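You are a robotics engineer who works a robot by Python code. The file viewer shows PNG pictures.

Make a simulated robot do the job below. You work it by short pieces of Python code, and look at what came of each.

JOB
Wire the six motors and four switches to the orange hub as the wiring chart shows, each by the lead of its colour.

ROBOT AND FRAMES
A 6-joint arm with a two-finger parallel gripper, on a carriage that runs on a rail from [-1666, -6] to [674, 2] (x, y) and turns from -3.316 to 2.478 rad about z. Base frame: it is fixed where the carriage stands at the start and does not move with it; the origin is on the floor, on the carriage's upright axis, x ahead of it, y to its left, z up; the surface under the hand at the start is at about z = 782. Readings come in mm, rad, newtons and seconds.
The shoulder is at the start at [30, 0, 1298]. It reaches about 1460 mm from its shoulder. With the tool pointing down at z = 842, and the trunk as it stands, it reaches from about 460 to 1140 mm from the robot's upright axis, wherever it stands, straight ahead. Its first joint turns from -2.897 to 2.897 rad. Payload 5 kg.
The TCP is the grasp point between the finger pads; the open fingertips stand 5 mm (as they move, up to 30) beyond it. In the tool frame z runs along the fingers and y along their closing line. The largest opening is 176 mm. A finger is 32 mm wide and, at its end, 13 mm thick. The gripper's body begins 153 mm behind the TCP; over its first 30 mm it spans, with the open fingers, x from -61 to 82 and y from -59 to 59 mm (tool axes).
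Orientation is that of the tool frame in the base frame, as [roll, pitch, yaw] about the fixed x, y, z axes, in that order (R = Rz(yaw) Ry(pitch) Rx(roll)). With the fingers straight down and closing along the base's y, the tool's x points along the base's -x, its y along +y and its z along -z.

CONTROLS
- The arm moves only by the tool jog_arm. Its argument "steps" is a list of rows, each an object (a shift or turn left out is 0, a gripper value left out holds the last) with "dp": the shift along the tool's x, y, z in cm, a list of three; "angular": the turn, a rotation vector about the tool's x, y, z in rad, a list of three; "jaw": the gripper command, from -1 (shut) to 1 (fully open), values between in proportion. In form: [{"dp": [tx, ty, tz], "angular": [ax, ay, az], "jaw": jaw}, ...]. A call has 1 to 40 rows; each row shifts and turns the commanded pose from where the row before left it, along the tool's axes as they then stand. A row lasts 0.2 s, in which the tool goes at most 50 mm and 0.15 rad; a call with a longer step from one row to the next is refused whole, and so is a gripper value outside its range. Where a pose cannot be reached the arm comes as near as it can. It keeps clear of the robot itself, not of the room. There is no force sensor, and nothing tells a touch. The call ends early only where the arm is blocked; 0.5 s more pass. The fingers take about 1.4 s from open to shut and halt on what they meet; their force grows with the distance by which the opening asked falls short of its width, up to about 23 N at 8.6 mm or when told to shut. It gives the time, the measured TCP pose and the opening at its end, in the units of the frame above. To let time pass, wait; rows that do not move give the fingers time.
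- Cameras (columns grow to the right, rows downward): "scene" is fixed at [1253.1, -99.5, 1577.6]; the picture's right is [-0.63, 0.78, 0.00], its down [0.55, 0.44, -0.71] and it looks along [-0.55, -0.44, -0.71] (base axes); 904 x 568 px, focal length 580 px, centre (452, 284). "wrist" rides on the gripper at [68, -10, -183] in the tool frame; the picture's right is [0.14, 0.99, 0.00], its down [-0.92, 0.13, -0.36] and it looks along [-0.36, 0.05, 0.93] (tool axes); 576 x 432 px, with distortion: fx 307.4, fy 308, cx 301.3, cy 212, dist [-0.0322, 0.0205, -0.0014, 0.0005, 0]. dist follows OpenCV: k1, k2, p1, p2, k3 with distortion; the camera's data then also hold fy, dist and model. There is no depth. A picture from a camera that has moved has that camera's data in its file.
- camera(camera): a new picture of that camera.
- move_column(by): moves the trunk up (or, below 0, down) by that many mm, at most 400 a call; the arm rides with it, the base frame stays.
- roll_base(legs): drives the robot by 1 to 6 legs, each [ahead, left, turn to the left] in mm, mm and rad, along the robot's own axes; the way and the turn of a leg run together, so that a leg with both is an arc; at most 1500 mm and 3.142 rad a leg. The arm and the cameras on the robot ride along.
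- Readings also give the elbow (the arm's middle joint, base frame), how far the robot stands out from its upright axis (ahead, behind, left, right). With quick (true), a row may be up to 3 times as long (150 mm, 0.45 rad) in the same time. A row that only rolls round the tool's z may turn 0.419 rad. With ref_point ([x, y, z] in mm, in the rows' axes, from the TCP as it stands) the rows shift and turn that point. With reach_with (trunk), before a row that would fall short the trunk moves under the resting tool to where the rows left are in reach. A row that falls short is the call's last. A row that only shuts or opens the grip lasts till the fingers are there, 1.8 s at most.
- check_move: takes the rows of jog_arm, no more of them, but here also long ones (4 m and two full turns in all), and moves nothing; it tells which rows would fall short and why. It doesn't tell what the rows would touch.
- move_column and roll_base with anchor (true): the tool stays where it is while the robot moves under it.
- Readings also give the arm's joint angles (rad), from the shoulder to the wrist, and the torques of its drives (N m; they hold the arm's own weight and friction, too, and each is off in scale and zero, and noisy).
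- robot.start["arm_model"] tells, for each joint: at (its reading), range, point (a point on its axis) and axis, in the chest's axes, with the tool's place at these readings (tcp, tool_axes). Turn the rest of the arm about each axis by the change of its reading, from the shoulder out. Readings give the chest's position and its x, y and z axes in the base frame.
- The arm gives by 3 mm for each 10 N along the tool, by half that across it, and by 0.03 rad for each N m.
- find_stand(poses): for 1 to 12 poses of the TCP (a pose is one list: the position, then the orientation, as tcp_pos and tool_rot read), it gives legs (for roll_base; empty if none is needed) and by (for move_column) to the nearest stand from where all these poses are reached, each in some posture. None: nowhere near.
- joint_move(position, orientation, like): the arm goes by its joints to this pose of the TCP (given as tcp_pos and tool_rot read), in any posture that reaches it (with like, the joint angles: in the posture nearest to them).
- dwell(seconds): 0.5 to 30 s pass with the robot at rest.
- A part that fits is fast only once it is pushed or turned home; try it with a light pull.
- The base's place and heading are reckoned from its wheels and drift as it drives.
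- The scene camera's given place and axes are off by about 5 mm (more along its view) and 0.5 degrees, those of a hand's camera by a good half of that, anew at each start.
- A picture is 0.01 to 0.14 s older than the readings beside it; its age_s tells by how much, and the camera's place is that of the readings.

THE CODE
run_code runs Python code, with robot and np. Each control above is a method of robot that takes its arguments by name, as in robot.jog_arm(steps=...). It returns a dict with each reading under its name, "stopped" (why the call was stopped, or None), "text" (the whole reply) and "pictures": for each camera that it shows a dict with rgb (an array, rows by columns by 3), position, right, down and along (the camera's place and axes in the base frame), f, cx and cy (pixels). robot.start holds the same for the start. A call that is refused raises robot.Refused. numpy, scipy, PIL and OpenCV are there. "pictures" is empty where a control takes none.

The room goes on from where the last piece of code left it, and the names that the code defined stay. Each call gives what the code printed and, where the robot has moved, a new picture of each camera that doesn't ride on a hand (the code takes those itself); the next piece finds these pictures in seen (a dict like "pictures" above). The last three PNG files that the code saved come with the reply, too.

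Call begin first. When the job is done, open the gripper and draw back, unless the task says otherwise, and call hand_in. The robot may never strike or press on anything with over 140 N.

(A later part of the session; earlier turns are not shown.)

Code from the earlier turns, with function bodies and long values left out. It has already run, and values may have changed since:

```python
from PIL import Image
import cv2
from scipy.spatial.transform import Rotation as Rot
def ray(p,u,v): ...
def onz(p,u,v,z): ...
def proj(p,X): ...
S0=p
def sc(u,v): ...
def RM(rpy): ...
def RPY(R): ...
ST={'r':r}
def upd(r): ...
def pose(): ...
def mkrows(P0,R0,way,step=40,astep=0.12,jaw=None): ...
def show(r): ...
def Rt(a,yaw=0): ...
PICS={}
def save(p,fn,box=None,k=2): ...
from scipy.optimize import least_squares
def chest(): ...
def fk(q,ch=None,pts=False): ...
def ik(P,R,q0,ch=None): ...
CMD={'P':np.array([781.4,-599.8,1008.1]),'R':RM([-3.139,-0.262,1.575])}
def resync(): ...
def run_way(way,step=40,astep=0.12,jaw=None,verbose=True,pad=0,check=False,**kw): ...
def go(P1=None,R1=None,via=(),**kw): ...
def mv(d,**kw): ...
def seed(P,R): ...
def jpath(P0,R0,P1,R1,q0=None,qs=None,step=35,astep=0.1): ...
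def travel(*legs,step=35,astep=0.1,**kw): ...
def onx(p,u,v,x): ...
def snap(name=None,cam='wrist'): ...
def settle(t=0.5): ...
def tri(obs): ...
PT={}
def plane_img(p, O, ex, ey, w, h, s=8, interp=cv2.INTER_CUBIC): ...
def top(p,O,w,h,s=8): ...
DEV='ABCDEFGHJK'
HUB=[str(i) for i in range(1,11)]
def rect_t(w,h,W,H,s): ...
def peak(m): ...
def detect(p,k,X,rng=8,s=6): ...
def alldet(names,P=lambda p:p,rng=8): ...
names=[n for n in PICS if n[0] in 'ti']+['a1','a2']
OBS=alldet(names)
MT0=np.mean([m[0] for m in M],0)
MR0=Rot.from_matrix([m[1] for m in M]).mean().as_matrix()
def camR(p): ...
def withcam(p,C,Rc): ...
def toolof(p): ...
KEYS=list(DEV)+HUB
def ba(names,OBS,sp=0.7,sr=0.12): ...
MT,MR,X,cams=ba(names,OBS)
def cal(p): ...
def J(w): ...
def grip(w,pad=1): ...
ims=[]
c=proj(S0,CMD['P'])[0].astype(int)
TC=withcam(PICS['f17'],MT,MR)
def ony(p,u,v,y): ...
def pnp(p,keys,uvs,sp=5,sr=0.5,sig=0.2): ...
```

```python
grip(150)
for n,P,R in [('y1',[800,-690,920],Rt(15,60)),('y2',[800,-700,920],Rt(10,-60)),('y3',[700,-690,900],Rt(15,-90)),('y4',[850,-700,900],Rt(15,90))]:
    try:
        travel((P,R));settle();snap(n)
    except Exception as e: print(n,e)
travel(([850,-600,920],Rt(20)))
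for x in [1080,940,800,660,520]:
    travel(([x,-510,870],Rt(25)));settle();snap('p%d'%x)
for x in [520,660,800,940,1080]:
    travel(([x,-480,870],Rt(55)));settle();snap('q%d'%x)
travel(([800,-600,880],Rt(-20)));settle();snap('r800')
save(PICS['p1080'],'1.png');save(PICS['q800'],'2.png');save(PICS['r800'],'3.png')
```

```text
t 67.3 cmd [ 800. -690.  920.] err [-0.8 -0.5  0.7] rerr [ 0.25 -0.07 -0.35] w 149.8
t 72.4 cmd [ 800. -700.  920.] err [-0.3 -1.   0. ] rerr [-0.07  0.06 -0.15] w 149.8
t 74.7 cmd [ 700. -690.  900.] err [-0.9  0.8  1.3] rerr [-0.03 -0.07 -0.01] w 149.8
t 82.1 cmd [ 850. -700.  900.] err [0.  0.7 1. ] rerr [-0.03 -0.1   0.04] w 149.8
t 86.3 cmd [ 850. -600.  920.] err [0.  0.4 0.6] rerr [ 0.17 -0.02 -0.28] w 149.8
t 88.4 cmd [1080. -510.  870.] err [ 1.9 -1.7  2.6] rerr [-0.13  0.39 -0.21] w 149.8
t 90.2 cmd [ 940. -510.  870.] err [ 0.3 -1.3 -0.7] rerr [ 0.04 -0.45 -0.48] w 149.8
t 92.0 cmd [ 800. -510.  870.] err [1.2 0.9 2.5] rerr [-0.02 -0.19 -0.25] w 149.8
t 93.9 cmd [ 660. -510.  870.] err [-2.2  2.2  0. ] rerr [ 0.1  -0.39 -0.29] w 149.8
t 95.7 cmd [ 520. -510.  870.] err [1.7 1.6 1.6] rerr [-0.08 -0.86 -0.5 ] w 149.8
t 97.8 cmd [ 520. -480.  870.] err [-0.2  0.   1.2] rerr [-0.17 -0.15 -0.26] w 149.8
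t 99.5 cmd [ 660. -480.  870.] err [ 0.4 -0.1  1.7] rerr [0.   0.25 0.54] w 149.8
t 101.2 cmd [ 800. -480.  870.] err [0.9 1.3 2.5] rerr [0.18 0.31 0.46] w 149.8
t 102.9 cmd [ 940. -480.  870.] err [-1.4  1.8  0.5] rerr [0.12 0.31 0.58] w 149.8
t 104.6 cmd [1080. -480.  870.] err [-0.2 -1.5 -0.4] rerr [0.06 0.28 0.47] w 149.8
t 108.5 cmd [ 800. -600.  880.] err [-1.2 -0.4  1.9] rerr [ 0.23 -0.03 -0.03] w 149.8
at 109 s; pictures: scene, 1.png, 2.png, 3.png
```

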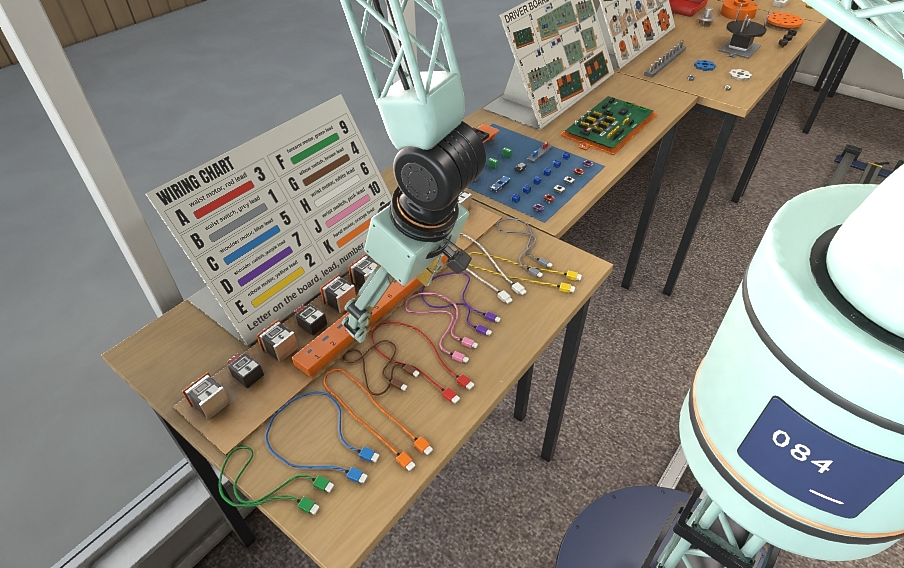

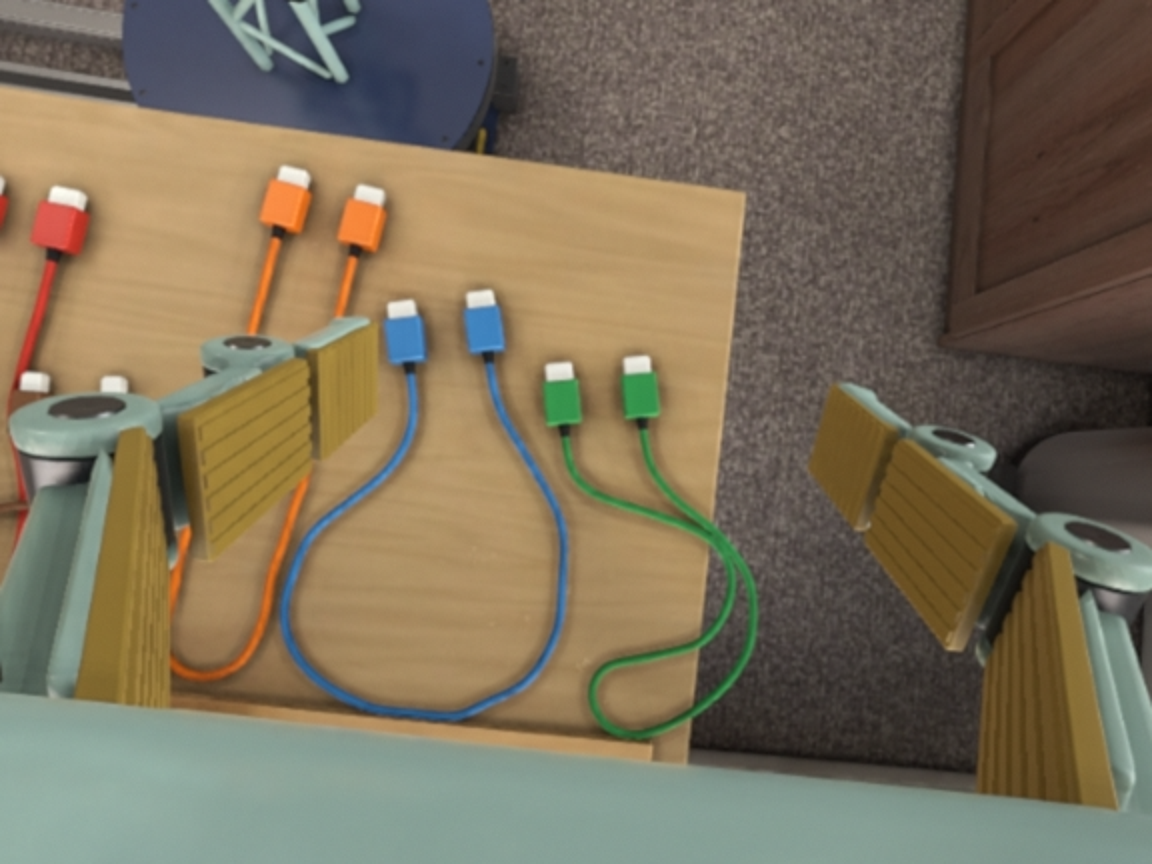

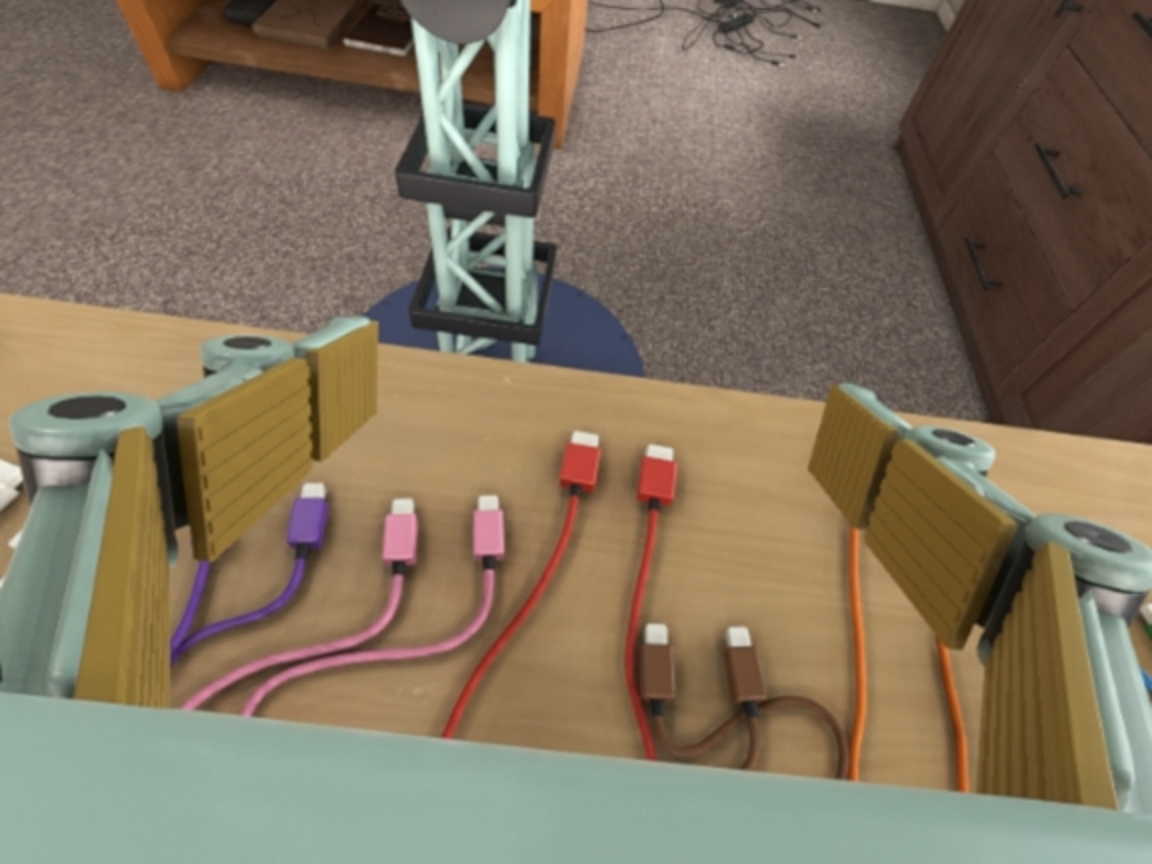

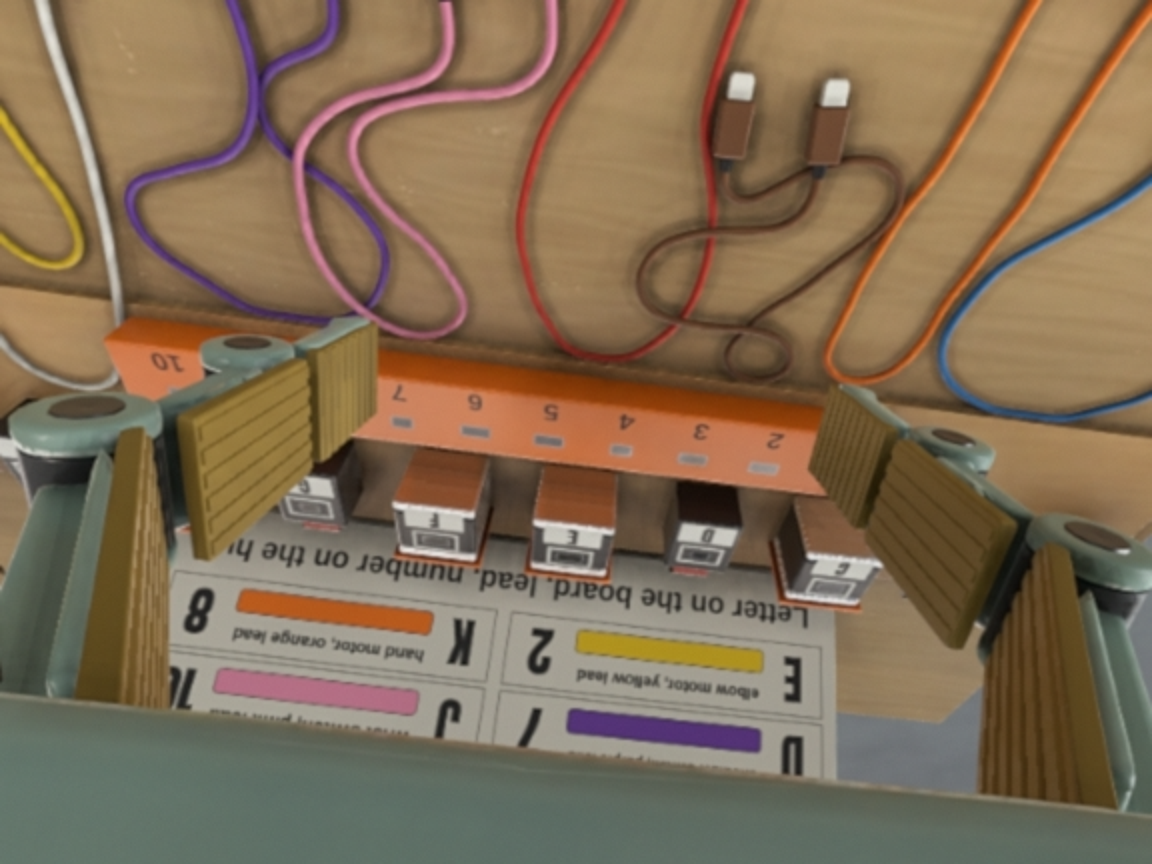

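```python
names=[n for n in PICS if n[0] in 'tiy']+['a1','a2','r800']
OBS=alldet(names,cal,rng=6)
MT,MR,X,cams=ba(names,OBS)
for k,x in zip(KEYS,X): PT[k]=x;print(k,x)
print(MT)
TC=withcam(PICS['f17'],MT,MR)
for w,pts in [(39.8,[(306,153),(512,182)]),(28.3,[(338,160),(478,179)]),(17.2,[(364,165),(455,177)]),(0,[(410,172)])]:
    print(w,[onx(TC,180+u/3.3-.5,120+v/3.3-.5,16) for u,v in pts])
# plane height by texture match
def ncc(a,b):
    a=a.astype(np.float32).mean(2);b=b.astype(np.float32).mean(2)
    a-=cv2.GaussianBlur(a,(0,0),12);b-=cv2.GaussianBlur(b,(0,0),12)
    return (a*b).sum()/np.sqrt((a*a).sum()*(b*b).sum())
for n1,n2,c in [('p800','q800',(770,-420)),('p800','p660',(730,-430)),('p1080','q1080',(1040,-420)),('p940','q940',(880,-440))]:
    zs=np.arange(772,792,.5);v=[ncc(top(cal(PICS[n1]),[*c,z],50,40,3),top(cal(PICS[n2]),[*c,z],50,40,3)) for z in zs];print(n1,n2,zs[np.argmax(v)],max(v))
```

```text
t1080  A:0.91 B:0.92 1:0.98 2:0.98 3:0.98
t980  A:0.92 B:0.91 C:0.91 D:0.92 1:0.98 2:0.98 3:0.98 4:0.98 5:0.98 6:0.98
t880  B:0.73 C:0.91 D:0.91 E:0.90 1:0.98 2:0.98 3:0.98 4:0.98 5:0.98 6:0.98 7:0.98 8:0.98 9:0.98
t780  D:0.92 E:0.90 F:0.90 G:0.82 1:0.98 2:0.98 3:0.98 4:0.98 5:0.98 6:0.98 7:0.98 8:0.98 9:0.98 10:0.98
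t680  E:0.90 F:0.91 G:0.92 H:0.89 1:0.98 2:0.98 3:0.98 4:0.98 5:0.98 6:0.98 7:0.98 8:0.98 9:0.98 10:0.98
t580  G:0.90 H:0.88 J:0.90 4:0.98 5:0.98 6:0.98 7:0.98 8:0.98 9:0.98 10:0.98
t480  H:0.91 J:0.90 K:0.89 7:0.98 8:0.98 9:0.98 10:0.98
i480  G:0.91 H:0.75 9:0.98 10:0.98
i580  E:0.73 F:0.76 G:0.90 J:0.88 K:0.75 6:0.98 7:0.98 8:0.98 9:0.98 10:0.99
i680  D:0.86 E:0.75 F:0.77 G:0.87 J:0.89 3:0.98 4:0.98 5:0.98 6:0.98 7:0.99 8:0.99 9:0.99 10:0.99
i780  C:0.73 D:0.88 E:0.76 G:0.89 H:0.76 1:0.98 2:0.98 3:0.98 4:0.99 5:0.99 6:0.99 7:0.99 8:0.99 9:0.99 10:0.98
i880  B:0.89 C:0.79 D:0.90 E:0.75 G:0.90 1:0.98 2:0.99 3:0.98 4:0.98 5:0.99 6:0.98 7:0.98
i980  A:0.81 B:0.90 C:0.76 D:0.91 E:0.75 1:0.98 2:0.98 3:0.98 4:0.98 5:0.98
i1080  A:0.74 B:0.90 C:0.76 D:0.91 1:0.98 2:0.98
y1  C:0.93 D:0.92 E:0.91 F:0.91 G:0.92 1:0.97 2:0.97 3:0.98 4:0.97 5:0.98 6:0.98 7:0.98 8:0.98 9:0.98
y2  B:0.91 C:0.90 D:0.90 E:0.91 F:0.91 G:0.93 1:0.98 2:0.98 3:0.98 4:0.98 5:0.98 6:0.98 7:0.97 8:0.97 9:0.97 10:0.97
y3  E:0.91 F:0.91 G:0.91 H:0.91 3:0.98 4:0.98 5:0.98 6:0.98 7:0.98 8:0.98 9:0.98 10:0.98
y4  C:0.92 D:0.91 E:0.91 F:0.90 1:0.97 2:0.98 3:0.98 4:0.98 5:0.98 6:0.98 7:0.98
a1  B:0.93 C:0.89 D:0.91 E:0.91 F:0.90 G:0.92 H:0.87 1:0.97 2:0.97 3:0.97 4:0.97 5:0.97 6:0.97 7:0.97 8:0.97 9:0.97 10:0.97
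a2  D:0.93 E:0.92 F:0.92 G:0.91 2:0.98 3:0.98 4:0.98 5:0.98 6:0.99 7:0.99 8:0.99 10:0.98
r800  D:0.87 E:0.76 G:0.87 2:0.96 3:0.96 4:0.96 5:0.96 6:0.97 7:0.96
mount [-3.08  1.98  0.33  0.37 -0.16 -0.09] sd [0.35 0.36 0.44 0.06 0.04 0.05]
t1080 [ 0.22 -0.07  0.67 -0.01  0.06  0.01] rms 0.012
t980 [ 0.22 -0.27 -0.24  0.01 -0.03 -0.08] rms 0.025
t880 [-0.3  -0.18 -0.17  0.01  0.05  0.05] rms 0.029
t780 [-1.16  0.25  0.15  0.08 -0.03  0.  ] rms 0.042
t680 [-0.18  0.12  0.33  0.02 -0.05 -0.02] rms 0.031
t580 [-0.09  0.03  0.41  0.03 -0.05 -0.04] rms 0.019
t480 [1.05 0.02 0.15 0.   0.   0.  ] rms 0.031
i480 [ 0.36 -0.32 -0.08 -0.04 -0.02 -0.04] rms 0.051
i580 [-0.37 -0.24 -0.14 -0.09 -0.    0.05] rms 0.03
i680 [-0.84 -0.01  0.49 -0.1   0.04 -0.01] rms 0.053
i780 [ 0.54  0.12  0.36 -0.09 -0.   -0.03] rms 0.053
i880 [ 0.49  0.16 -0.59  0.    0.01 -0.05] rms 0.053
i980 [-0.97 -0.54 -0.23 -0.03  0.01 -0.02] rms 0.045
i1080 [ 0.61  0.62  0.02 -0.01  0.01 -0.02] rms 0.02
y1 [ 0.88  0.51 -0.35  0.03 -0.   -0.01] rms 0.029
y2 [-0.05  0.04  0.67  0.01 -0.06  0.02] rms 0.021
y3 [ 0.35 -0.04 -0.25 -0.01 -0.04 -0.02] rms 0.03
y4 [-0.34  0.04 -0.51  0.01 -0.01  0.03] rms 0.034
a1 [0.13 0.13 0.43 0.   0.02 0.04] rms 0.034
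a2 [-0.61 -0.7  -1.73  0.24  0.03  0.05] rms 0.05
r800 [-0.09  0.3   0.09 -0.01 -0.02  0.03] rms 0.066
A [1085.67 -745.51  828.26]
B [1013.63 -745.73  816.35]
C [ 941.6  -746.08  828.4 ]
D [ 869.59 -746.33  816.42]
E [ 797.62 -746.62  828.49]
F [ 725.65 -746.88  828.5 ]
G [ 653.67 -747.1   816.57]
H [ 581.79 -747.4   828.64]
J [ 509.87 -747.67  816.51]
K [ 437.97 -748.    828.53]
1 [ 923.38 -682.13  808.38]
2 [ 887.27 -682.25  808.48]
3 [ 851.32 -682.41  808.41]
4 [ 815.36 -682.54  808.53]
5 [ 779.32 -682.67  808.47]
6 [ 743.42 -682.82  808.48]
7 [ 707.42 -682.96  808.55]
8 [ 671.43 -683.13  808.49]
9 [ 635.46 -683.23  808.61]
10 [ 599.52 -683.39  808.51]
[  64.85   -7.88 -182.58]
39.8 [array([ 16.  , -22.14,  28.66]), array([16.  , 21.92, 28.08])]
28.3 [array([ 16.  , -15.19,  26.28]), array([16.  , 14.49, 26.53])]
17.2 [array([16.  , -9.66, 25.  ]), array([16.  ,  9.54, 25.47])]
0 [array([16.  ,  0.01, 24.4 ])]
p800 q800 785.5 0.7332029
p800 p660 781.0 0.70288575
p1080 q1080 779.5 0.8411719
p940 q940 782.0 0.80246246
at 109 s; pictures: none, as the robot has not moved
```

```python
from PIL import ImageDraw
def grid(im,O,w,h,s,st=10,lab=20):
    I=Image.fromarray(im);d=ImageDraw.Draw(I)
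    for x in np.arange(np.ceil((O[0]-w/2)/st)*st,O[0]+w/2,st):
        u=(O[0]+w/2-x)*s;d.line([(u,0),(u,8)],fill='black')
        if x%lab==0:d.text((u+2,8),'%d'%x,fill='black')
        for y in np.arange(np.ceil((O[1]-h/2)/st)*st,O[1]+h/2,st):
            v=(y-O[1]+h/2)*s;d.rectangle([u-.5,v-.5,u+.5,v+.5],fill='cyan')
    for y in np.arange(np.ceil((O[1]-h/2)/st)*st,O[1]+h/2,st):
        v=(y-O[1]+h/2)*s;d.line([(0,v),(8,v)],fill='black')
        if y%lab==0:d.text((10,v-5),'%d'%y,fill='black')
    return np.array(I)
def topg(p,O,w,h,s,st=10,lab=20): return grid(top(p,O,w,h,s),O,w,h,s,st,lab)
O=[785,-465,791]
Image.fromarray(np.vstack([topg(cal(PICS[n]),O,150,60,9,5,10) for n in ['p800','q800']])).save('1.png')
Image.fromarray(np.vstack([topg(cal(PICS[n]),O,150,60,9,5,10) for n in ['p940','p660']])).save('2.png')
```

```text
at 109 s; pictures: 1.png, 2.png
```

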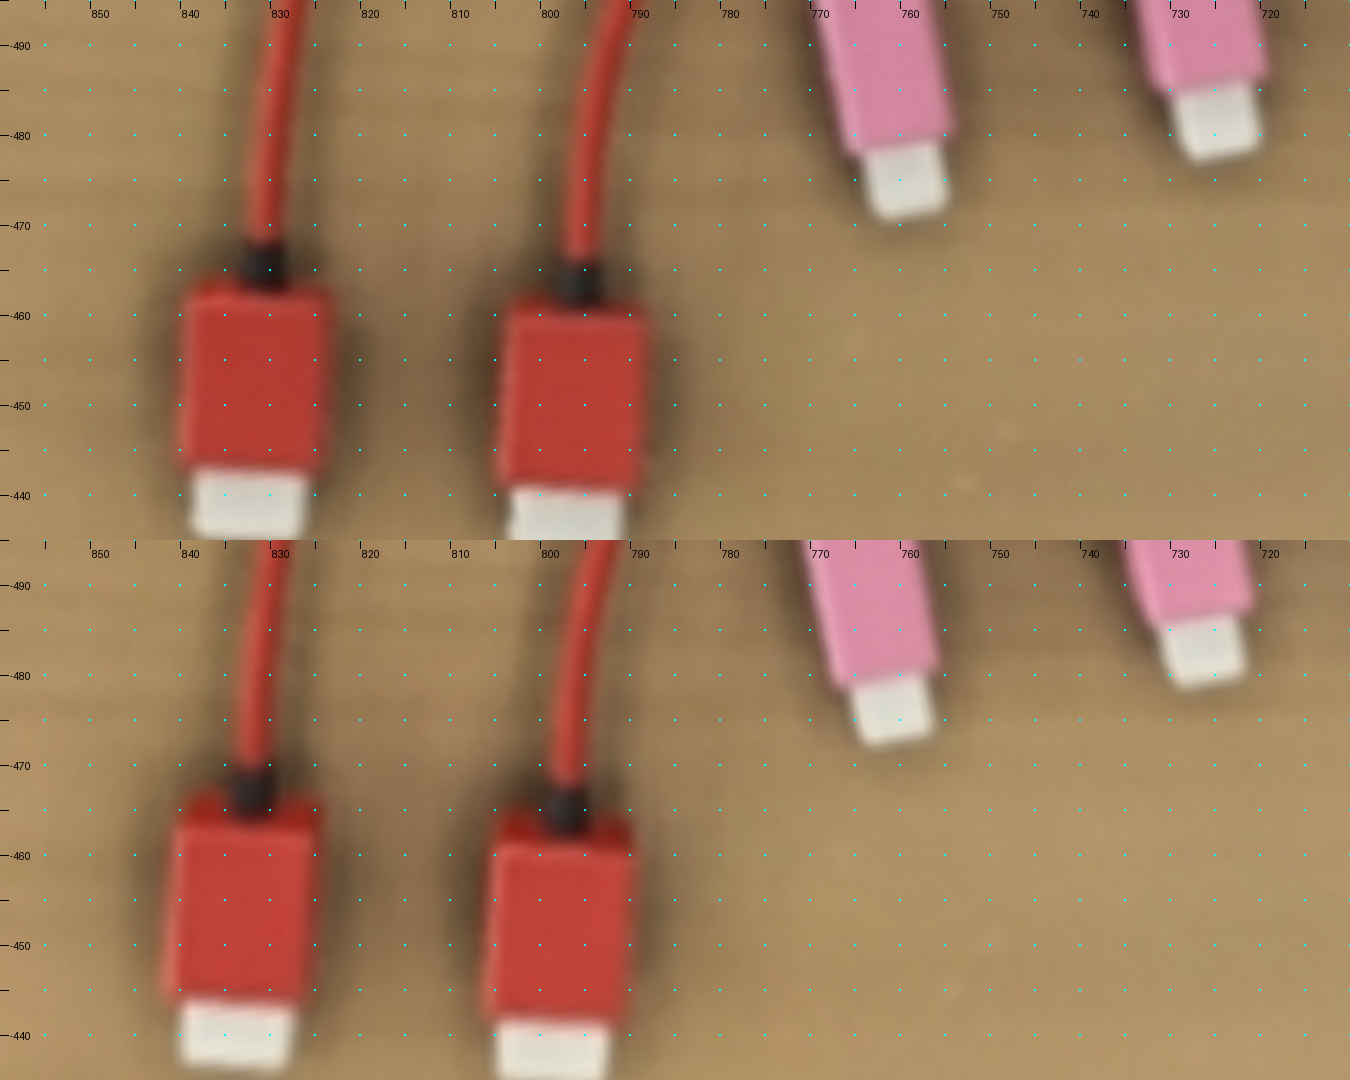

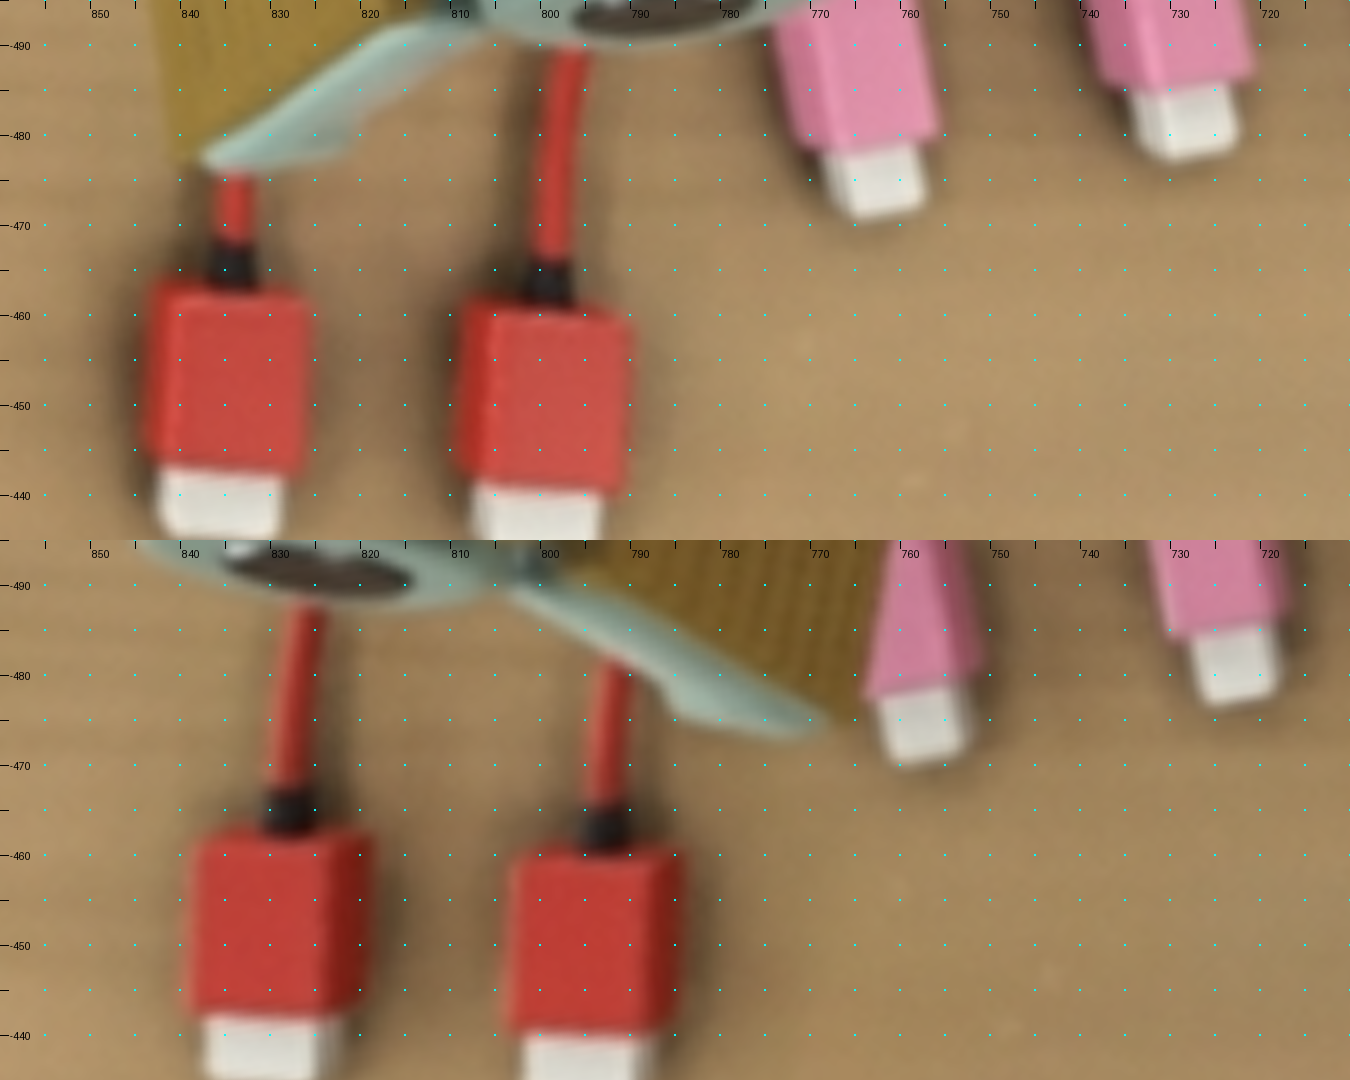

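```python
def locate(p,rng=5,skip=(),verbose=False):
    # true camera/tool pose from the sockets in the picture
    q=cal(p)
    for it in range(2):
        ks=[];uv=[]
        for k in KEYS:
            if k in skip: continue
            d=detect(q,k,PT[k],rng if it==0 else 2)
            if d is not None and d[1]>(0.72 if k in DEV else 0.955): ks.append(k);uv.append(d[0])
        if len(ks)==0:
            q['n']=0;q['rms']=0;q['ks']=[];return q
        X=np.array([PT[k] for k in ks]);uv=np.array(uv);P0,R0=toolof(p)
        sg=np.array([0.15 if k in 'ACEFHK' else 0.07 for k in ks])[:,None]
        def mk(x):
            P=P0+x[:3];R=Rot.from_rotvec(np.radians(x[3:])).as_matrix()@R0
            c=withcam(p,P+R@MT,R@MR);c['TP'],c['TR']=P,R;return c
        s=least_squares(lambda x:np.r_[x[:3]/0.6,x[3:]/0.07,((proj(mk(x),X)-uv)/sg).ravel()],np.zeros(6),loss='soft_l1',f_scale=2)
        q=mk(s.x)
    q['n']=len(ks);q['ks']=ks;q['rms']=np.sqrt(((proj(q,X)-uv)**2).mean());q['dx']=s.x
    if verbose: print(ks,s.x,q['rms'])
    return q
grip(30)
travel(([780,-655,880],Rt(-35)));settle()
def meas(tag=''):
    q=locate(snap());print(tag,'true-cmd',q['TP']-CMD['P'],'true',q['TP'],'rot',np.degrees(Rot.from_matrix(q['TR']@CMD['R'].T).as_rotvec()),'n',q['n'],'rms %.2f'%q['rms'],'read-true',q['tcp']-q['TP']);return q
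q=meas();settle(1);q=meas()
for d in [[.4,0,0]]*6+[[-.4,0,0]]*6+[[0,.4,0]]*6+[[0,-.4,0]]*6+[[0,0,-1]]*6:
    mv(d,verbose=False);settle();q=meas(str(d))
save(q,'1.png')
```

```text
t 111.6 cmd [ 780. -655.  880.] err [0.3 0.  0.7] rerr [ 0.62  0.03 -0.24] w 29.6
 true-cmd [-0.66 -0.04  1.32] true [ 779.34 -655.04  881.32] rot [ 0.18  0.09 -0.2 ] n 14 rms 0.05 read-true [ 1.16 -0.06 -0.32]
 true-cmd [-0.61 -0.06  1.22] true [ 779.39 -655.06  881.22] rot [ 0.17  0.11 -0.2 ] n 14 rms 0.05 read-true [ 1.11  0.06 -0.32]
[0.4, 0, 0] true-cmd [-1.   -0.07  1.22] true [ 779.4  -655.07  881.22] rot [ 0.17  0.11 -0.21] n 14 rms 0.05 read-true [ 1.1   0.07 -0.32]
[0.4, 0, 0] true-cmd [-0.07 -0.2   1.24] true [ 780.73 -655.2   881.24] rot [ 0.17  0.11 -0.21] n 14 rms 0.06 read-true [-0.13  0.    0.16]
[0.4, 0, 0] true-cmd [-0.41 -0.18  1.25] true [ 780.79 -655.18  881.25] rot [ 0.17  0.11 -0.21] n 14 rms 0.07 read-true [-0.19 -0.02  0.15]
[0.4, 0, 0] true-cmd [-0.09  0.47  1.23] true [ 781.51 -654.53  881.23] rot [ 0.16  0.1  -0.21] n 14 rms 0.05 read-true [ 0.89 -0.17 -0.23]
[0.4, 0, 0] true-cmd [-0.48  0.44  1.24] true [ 781.52 -654.56  881.24] rot [ 0.16  0.1  -0.21] n 14 rms 0.05 read-true [ 0.88 -0.14 -0.24]
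[0.4, 0, 0] true-cmd [-0.88  0.44  1.24] true [ 781.52 -654.56  881.24] rot [ 0.15  0.1  -0.2 ] n 14 rms 0.05 read-true [ 0.88 -0.14 -0.24]
[-0.4, 0, 0] true-cmd [-0.48  0.45  1.23] true [ 781.52 -654.55  881.23] rot [ 0.15  0.1  -0.21] n 14 rms 0.06 read-true [ 0.88 -0.15 -0.23]
[-0.4, 0, 0] true-cmd [-0.87 -0.21  1.26] true [ 780.73 -655.21  881.26] rot [ 0.17  0.11 -0.21] n 14 rms 0.06 read-true [-0.13  0.51 -0.16]
[-0.4, 0, 0] true-cmd [-0.48 -0.19  1.25] true [ 780.72 -655.19  881.25] rot [ 0.17  0.1  -0.21] n 14 rms 0.06 read-true [-0.12  0.49 -0.25]
[-0.4, 0, 0] true-cmd [-0.76  0.56  0.29] true [ 780.04 -654.44  880.29] rot [ 0.18  0.1  -0.19] n 13 rms 0.04 read-true [0.46 0.94 0.01]
[-0.4, 0, 0] true-cmd [-1.12 -0.06  0.27] true [ 779.28 -655.06  880.27] rot [ 0.17  0.11 -0.2 ] n 13 rms 0.05 read-true [0.02 0.96 0.13]
[-0.4, 0, 0] true-cmd [-0.75 -0.05  0.25] true [ 779.25 -655.05  880.25] rot [ 0.17  0.11 -0.2 ] n 13 rms 0.05 read-true [0.05 0.95 0.15]
[0, 0.4, 0] true-cmd [-1.   -0.08  0.65] true [ 779.   -654.68  880.65] rot [ 0.17  0.1  -0.2 ] n 14 rms 0.05 read-true [0.   1.08 0.15]
[0, 0.4, 0] true-cmd [-1.01 -0.47  0.68] true [ 778.99 -654.67  880.68] rot [ 0.17  0.1  -0.19] n 13 rms 0.05 read-true [0.11 0.97 0.12]
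[0, 0.4, 0] true-cmd [-1.66 -0.11  0.69] true [ 778.34 -653.91  880.69] rot [ 0.18  0.1  -0.2 ] n 13 rms 0.05 read-true [-0.14  0.31 -0.09]
[0, 0.4, 0] true-cmd [-0.95  0.1   0.68] true [ 779.05 -653.3   880.68] rot [ 0.19  0.1  -0.2 ] n 14 rms 0.05 read-true [-1.65  0.3  -0.18]
[0, 0.4, 0] true-cmd [-0.92 -0.3   0.7 ] true [ 779.08 -653.3   880.7 ] rot [ 0.18  0.1  -0.2 ] n 13 rms 0.06 read-true [-1.68  0.3  -0.2 ]
[0, 0.4, 0] true-cmd [-0.93 -0.7   0.7 ] true [ 779.07 -653.3   880.7 ] rot [ 0.19  0.1  -0.19] n 14 rms 0.06 read-true [-1.67  0.3  -0.2 ]
[0, -0.4, 0] true-cmd [-1.57  0.48  0.69] true [ 778.43 -652.52  880.69] rot [ 0.19  0.1  -0.19] n 13 rms 0.07 read-true [-0.23 -0.28 -0.19]
[0, -0.4, 0] true-cmd [-0.97  0.08  0.72] true [ 779.03 -653.32  880.72] rot [ 0.2   0.1  -0.19] n 13 rms 0.05 read-true [-0.33 -0.08  0.68]
[0, -0.4, 0] true-cmd [-0.97  0.48  0.69] true [ 779.03 -653.32  880.69] rot [ 0.19  0.1  -0.19] n 14 rms 0.05 read-true [-0.33 -0.08  0.71]
[0, -0.4, 0] true-cmd [-0.98  0.89  0.71] true [ 779.02 -653.31  880.71] rot [ 0.19  0.1  -0.19] n 13 rms 0.06 read-true [-0.32 -0.09  0.69]
[0, -0.4, 0] true-cmd [-1.12 -0.1   0.72] true [ 778.88 -654.7   880.72] rot [ 0.19  0.1  -0.19] n 14 rms 0.04 read-true [ 0.22  0.7  -0.12]
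[0, -0.4, 0] true-cmd [-1.12  0.28  0.69] true [ 778.88 -654.72  880.69] rot [ 0.19  0.1  -0.19] n 14 rms 0.04 read-true [ 0.22  0.72 -0.09]
[0, 0, -1] true-cmd [-1.86 -0.33  1.73] true [ 778.14 -655.33  880.73] rot [ 0.19  0.1  -0.19] n 14 rms 0.04 read-true [ 0.06  0.93 -0.33]
[0, 0, -1] true-cmd [-1.91 -0.29  1.3 ] true [ 778.09 -655.29  879.3 ] rot [ 0.18  0.1  -0.19] n 15 rms 0.05 read-true [0.31 0.29 0.6 ]
[0, 0, -1] true-cmd [-1.15  0.33  1.28] true [ 778.85 -654.67  878.28] rot [ 0.19  0.1  -0.21] n 14 rms 0.07 read-true [-0.75 -0.73 -0.18]
[0, 0, -1] true-cmd [-1.12  0.39  1.31] true [ 778.88 -654.61  877.31] rot [ 0.18  0.11 -0.21] n 14 rms 0.06 read-true [ 0.62 -0.99  0.29]
[0, 0, -1] true-cmd [-0.5  -0.33  1.37] true [ 779.5  -655.33  876.37] rot [ 0.17  0.12 -0.23] n 15 rms 0.08 read-true [ 0.2   0.83 -0.27]
[0, 0, -1] true-cmd [-1.15  0.48  1.35] true [ 778.85 -654.52  875.35] rot [ 0.19  0.12 -0.22] n 13 rms 0.07 read-true [-0.55 -0.08  0.85]
at 140 s; pictures: scene, 1.png
```

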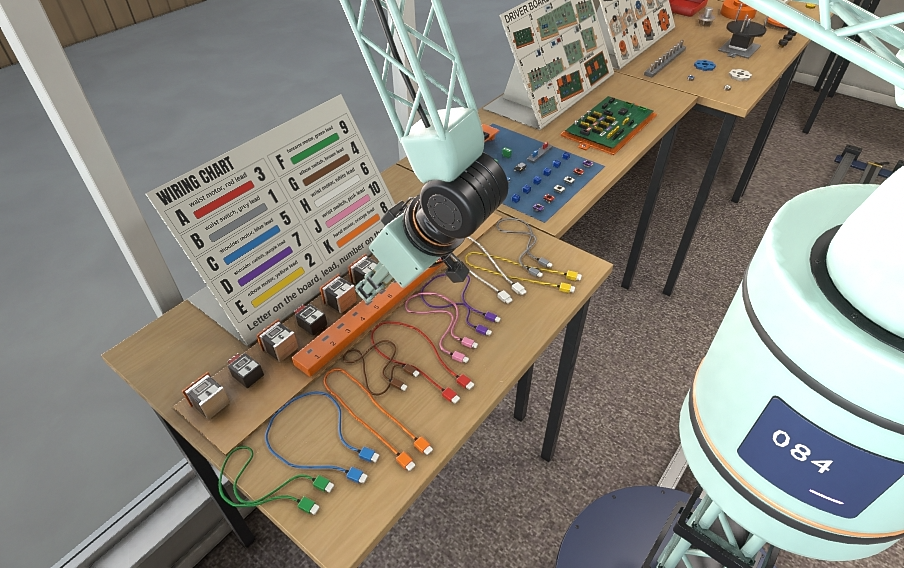

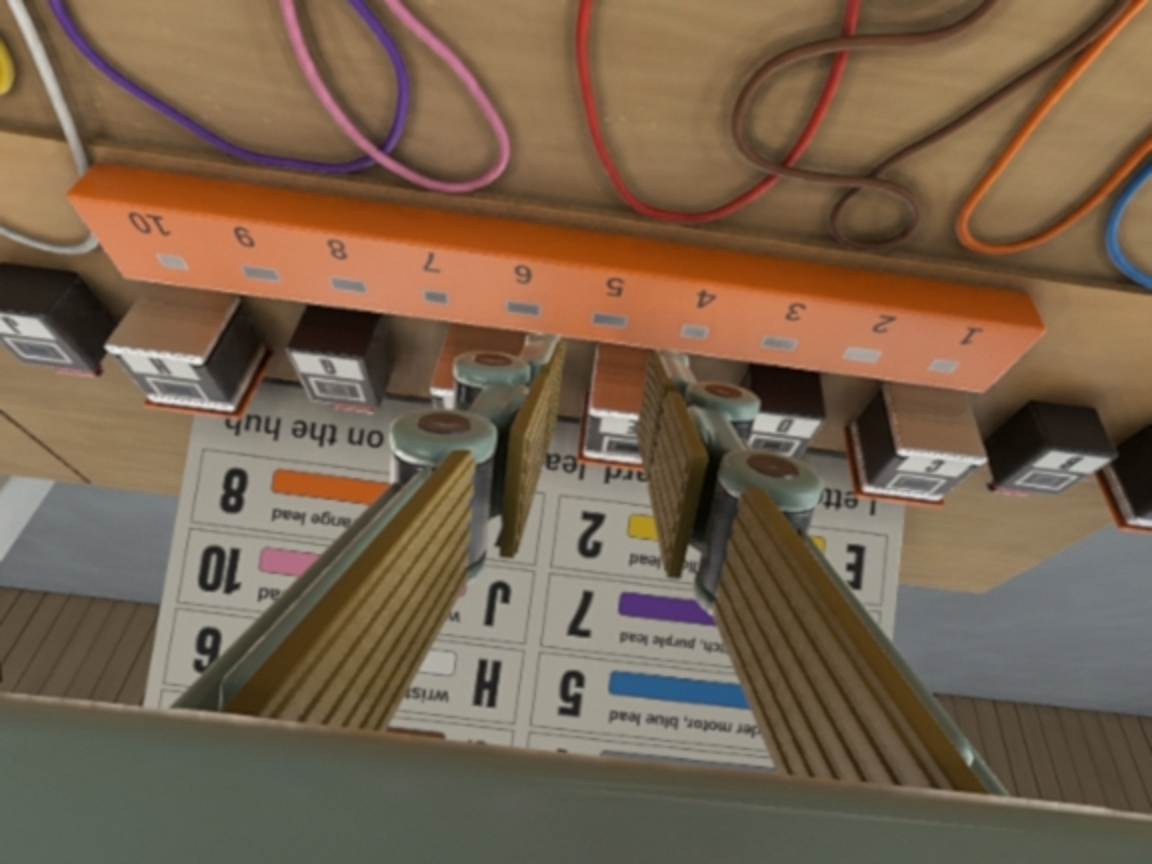

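```python
ZT=782.4
CT=np.array([-16,0,28.])
A=58
R=Rt(A)
def tcpC(C,R,ct=None): return np.array(C,float)-R@(CT if ct is None else ct)
travel(([800,-600,930],Rt(-10)),(tcpC([885,-450,860],R),R))
grip(18)
go(tcpC([885,-450,795],R),step=20);settle()
tt=[]
for z in np.arange(792,777,-1.5):
    go(tcpC([885,-450,z],R),verbose=False);settle();p=cal(snap());tt.append(p)
    Cm=p['TP']+p['TR']@CT
    print(z,Cm,np.degrees(Rot.from_matrix(p['TR']@R.T).as_rotvec()),ST['r']['joint torques'])
    if Cm[2]-z>4.5: break
snap('touch','scene')
go(tcpC([885,-450,800],R))
save(tt[-1],'1.png')
c=proj(S0,[885,-450,782])[0].astype(int)
save(PICS['touch'],'2.png',box=(c[0]-150,c[1]-190,c[0]+90,c[1]+50),k=4)
```

```text
t 144.2 cmd [ 885.   -465.27  888.41] err [-0.8  -0.23  1.39] rerr [ 0.16 -0.14 -0.27] w 29.8
t 146.5 cmd [ 885.   -465.27  823.41] err [1.8  0.57 0.69] rerr [ 0.38 -0.14 -0.15] w 17.4
792.0 [ 885.62 -450.12  794.3 ] [ 0.15 -0.2  -0.3 ] [-6.57, -47.6, 2.26, -0.01, 0.18, 2.69, 0.2]
790.5 [ 886.03 -449.83  792.99] [ 0.19 -0.17 -0.23] [-7.16, -46.58, 3.12, -0.24, 0.21, 2.94, -0.02]
789.0 [ 886.34 -449.74  791.23] [ 0.12 -0.22 -0.24] [-6.59, -47.04, 2.01, -0.35, 0.25, 2.96, 0.16]
787.5 [ 885.31 -449.27  789.05] [ 0.15 -0.2  -0.21] [-5.87, -46.65, 0.83, -0.58, 0.35, 2.86, 0.23]
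786.0 [ 885.6  -450.57  787.19] [ 0.15 -0.17 -0.23] [-7.55, -47.26, 2.23, 0.27, 0.19, 2.81, 0.28]
784.5 [ 885.68 -450.28  786.28] [ 0.16 -0.2  -0.2 ] [-5.43, -47.1, 1.44, -0.29, 0.1, 2.84, 0.24]
783.0 [ 884.44 -450.08  784.09] [ 0.1  -0.17 -0.19] [-6.3, -47.26, 2.12, -0.24, 0.17, 2.7, 0.25]
781.5 [ 885.62 -449.11  782.37] [ 0.09 -0.19 -0.3 ] [-6.97, -47.94, 3.42, -1.15, 0.38, 2.71, 0.26]
780.0 [ 884.71 -450.77  781.52] [ 0.12 -0.21 -0.22] [-7.03, -48.0, 0.87, 0.06, 0.26, 2.8, 0.21]
778.5 [ 884.21 -450.97  781.23] [ 0.15 -0.13 -0.17] [-7.77, -47.39, 2.47, 0.98, -0.08, 2.33, 0.04]
t 157.3 cmd [ 885.   -465.27  828.41] err [ 1.9  -0.13  1.89] rerr [-0.19 -0.14 -0.21] w 17.3
at 157 s; pictures: scene, 1.png, 2.png
```

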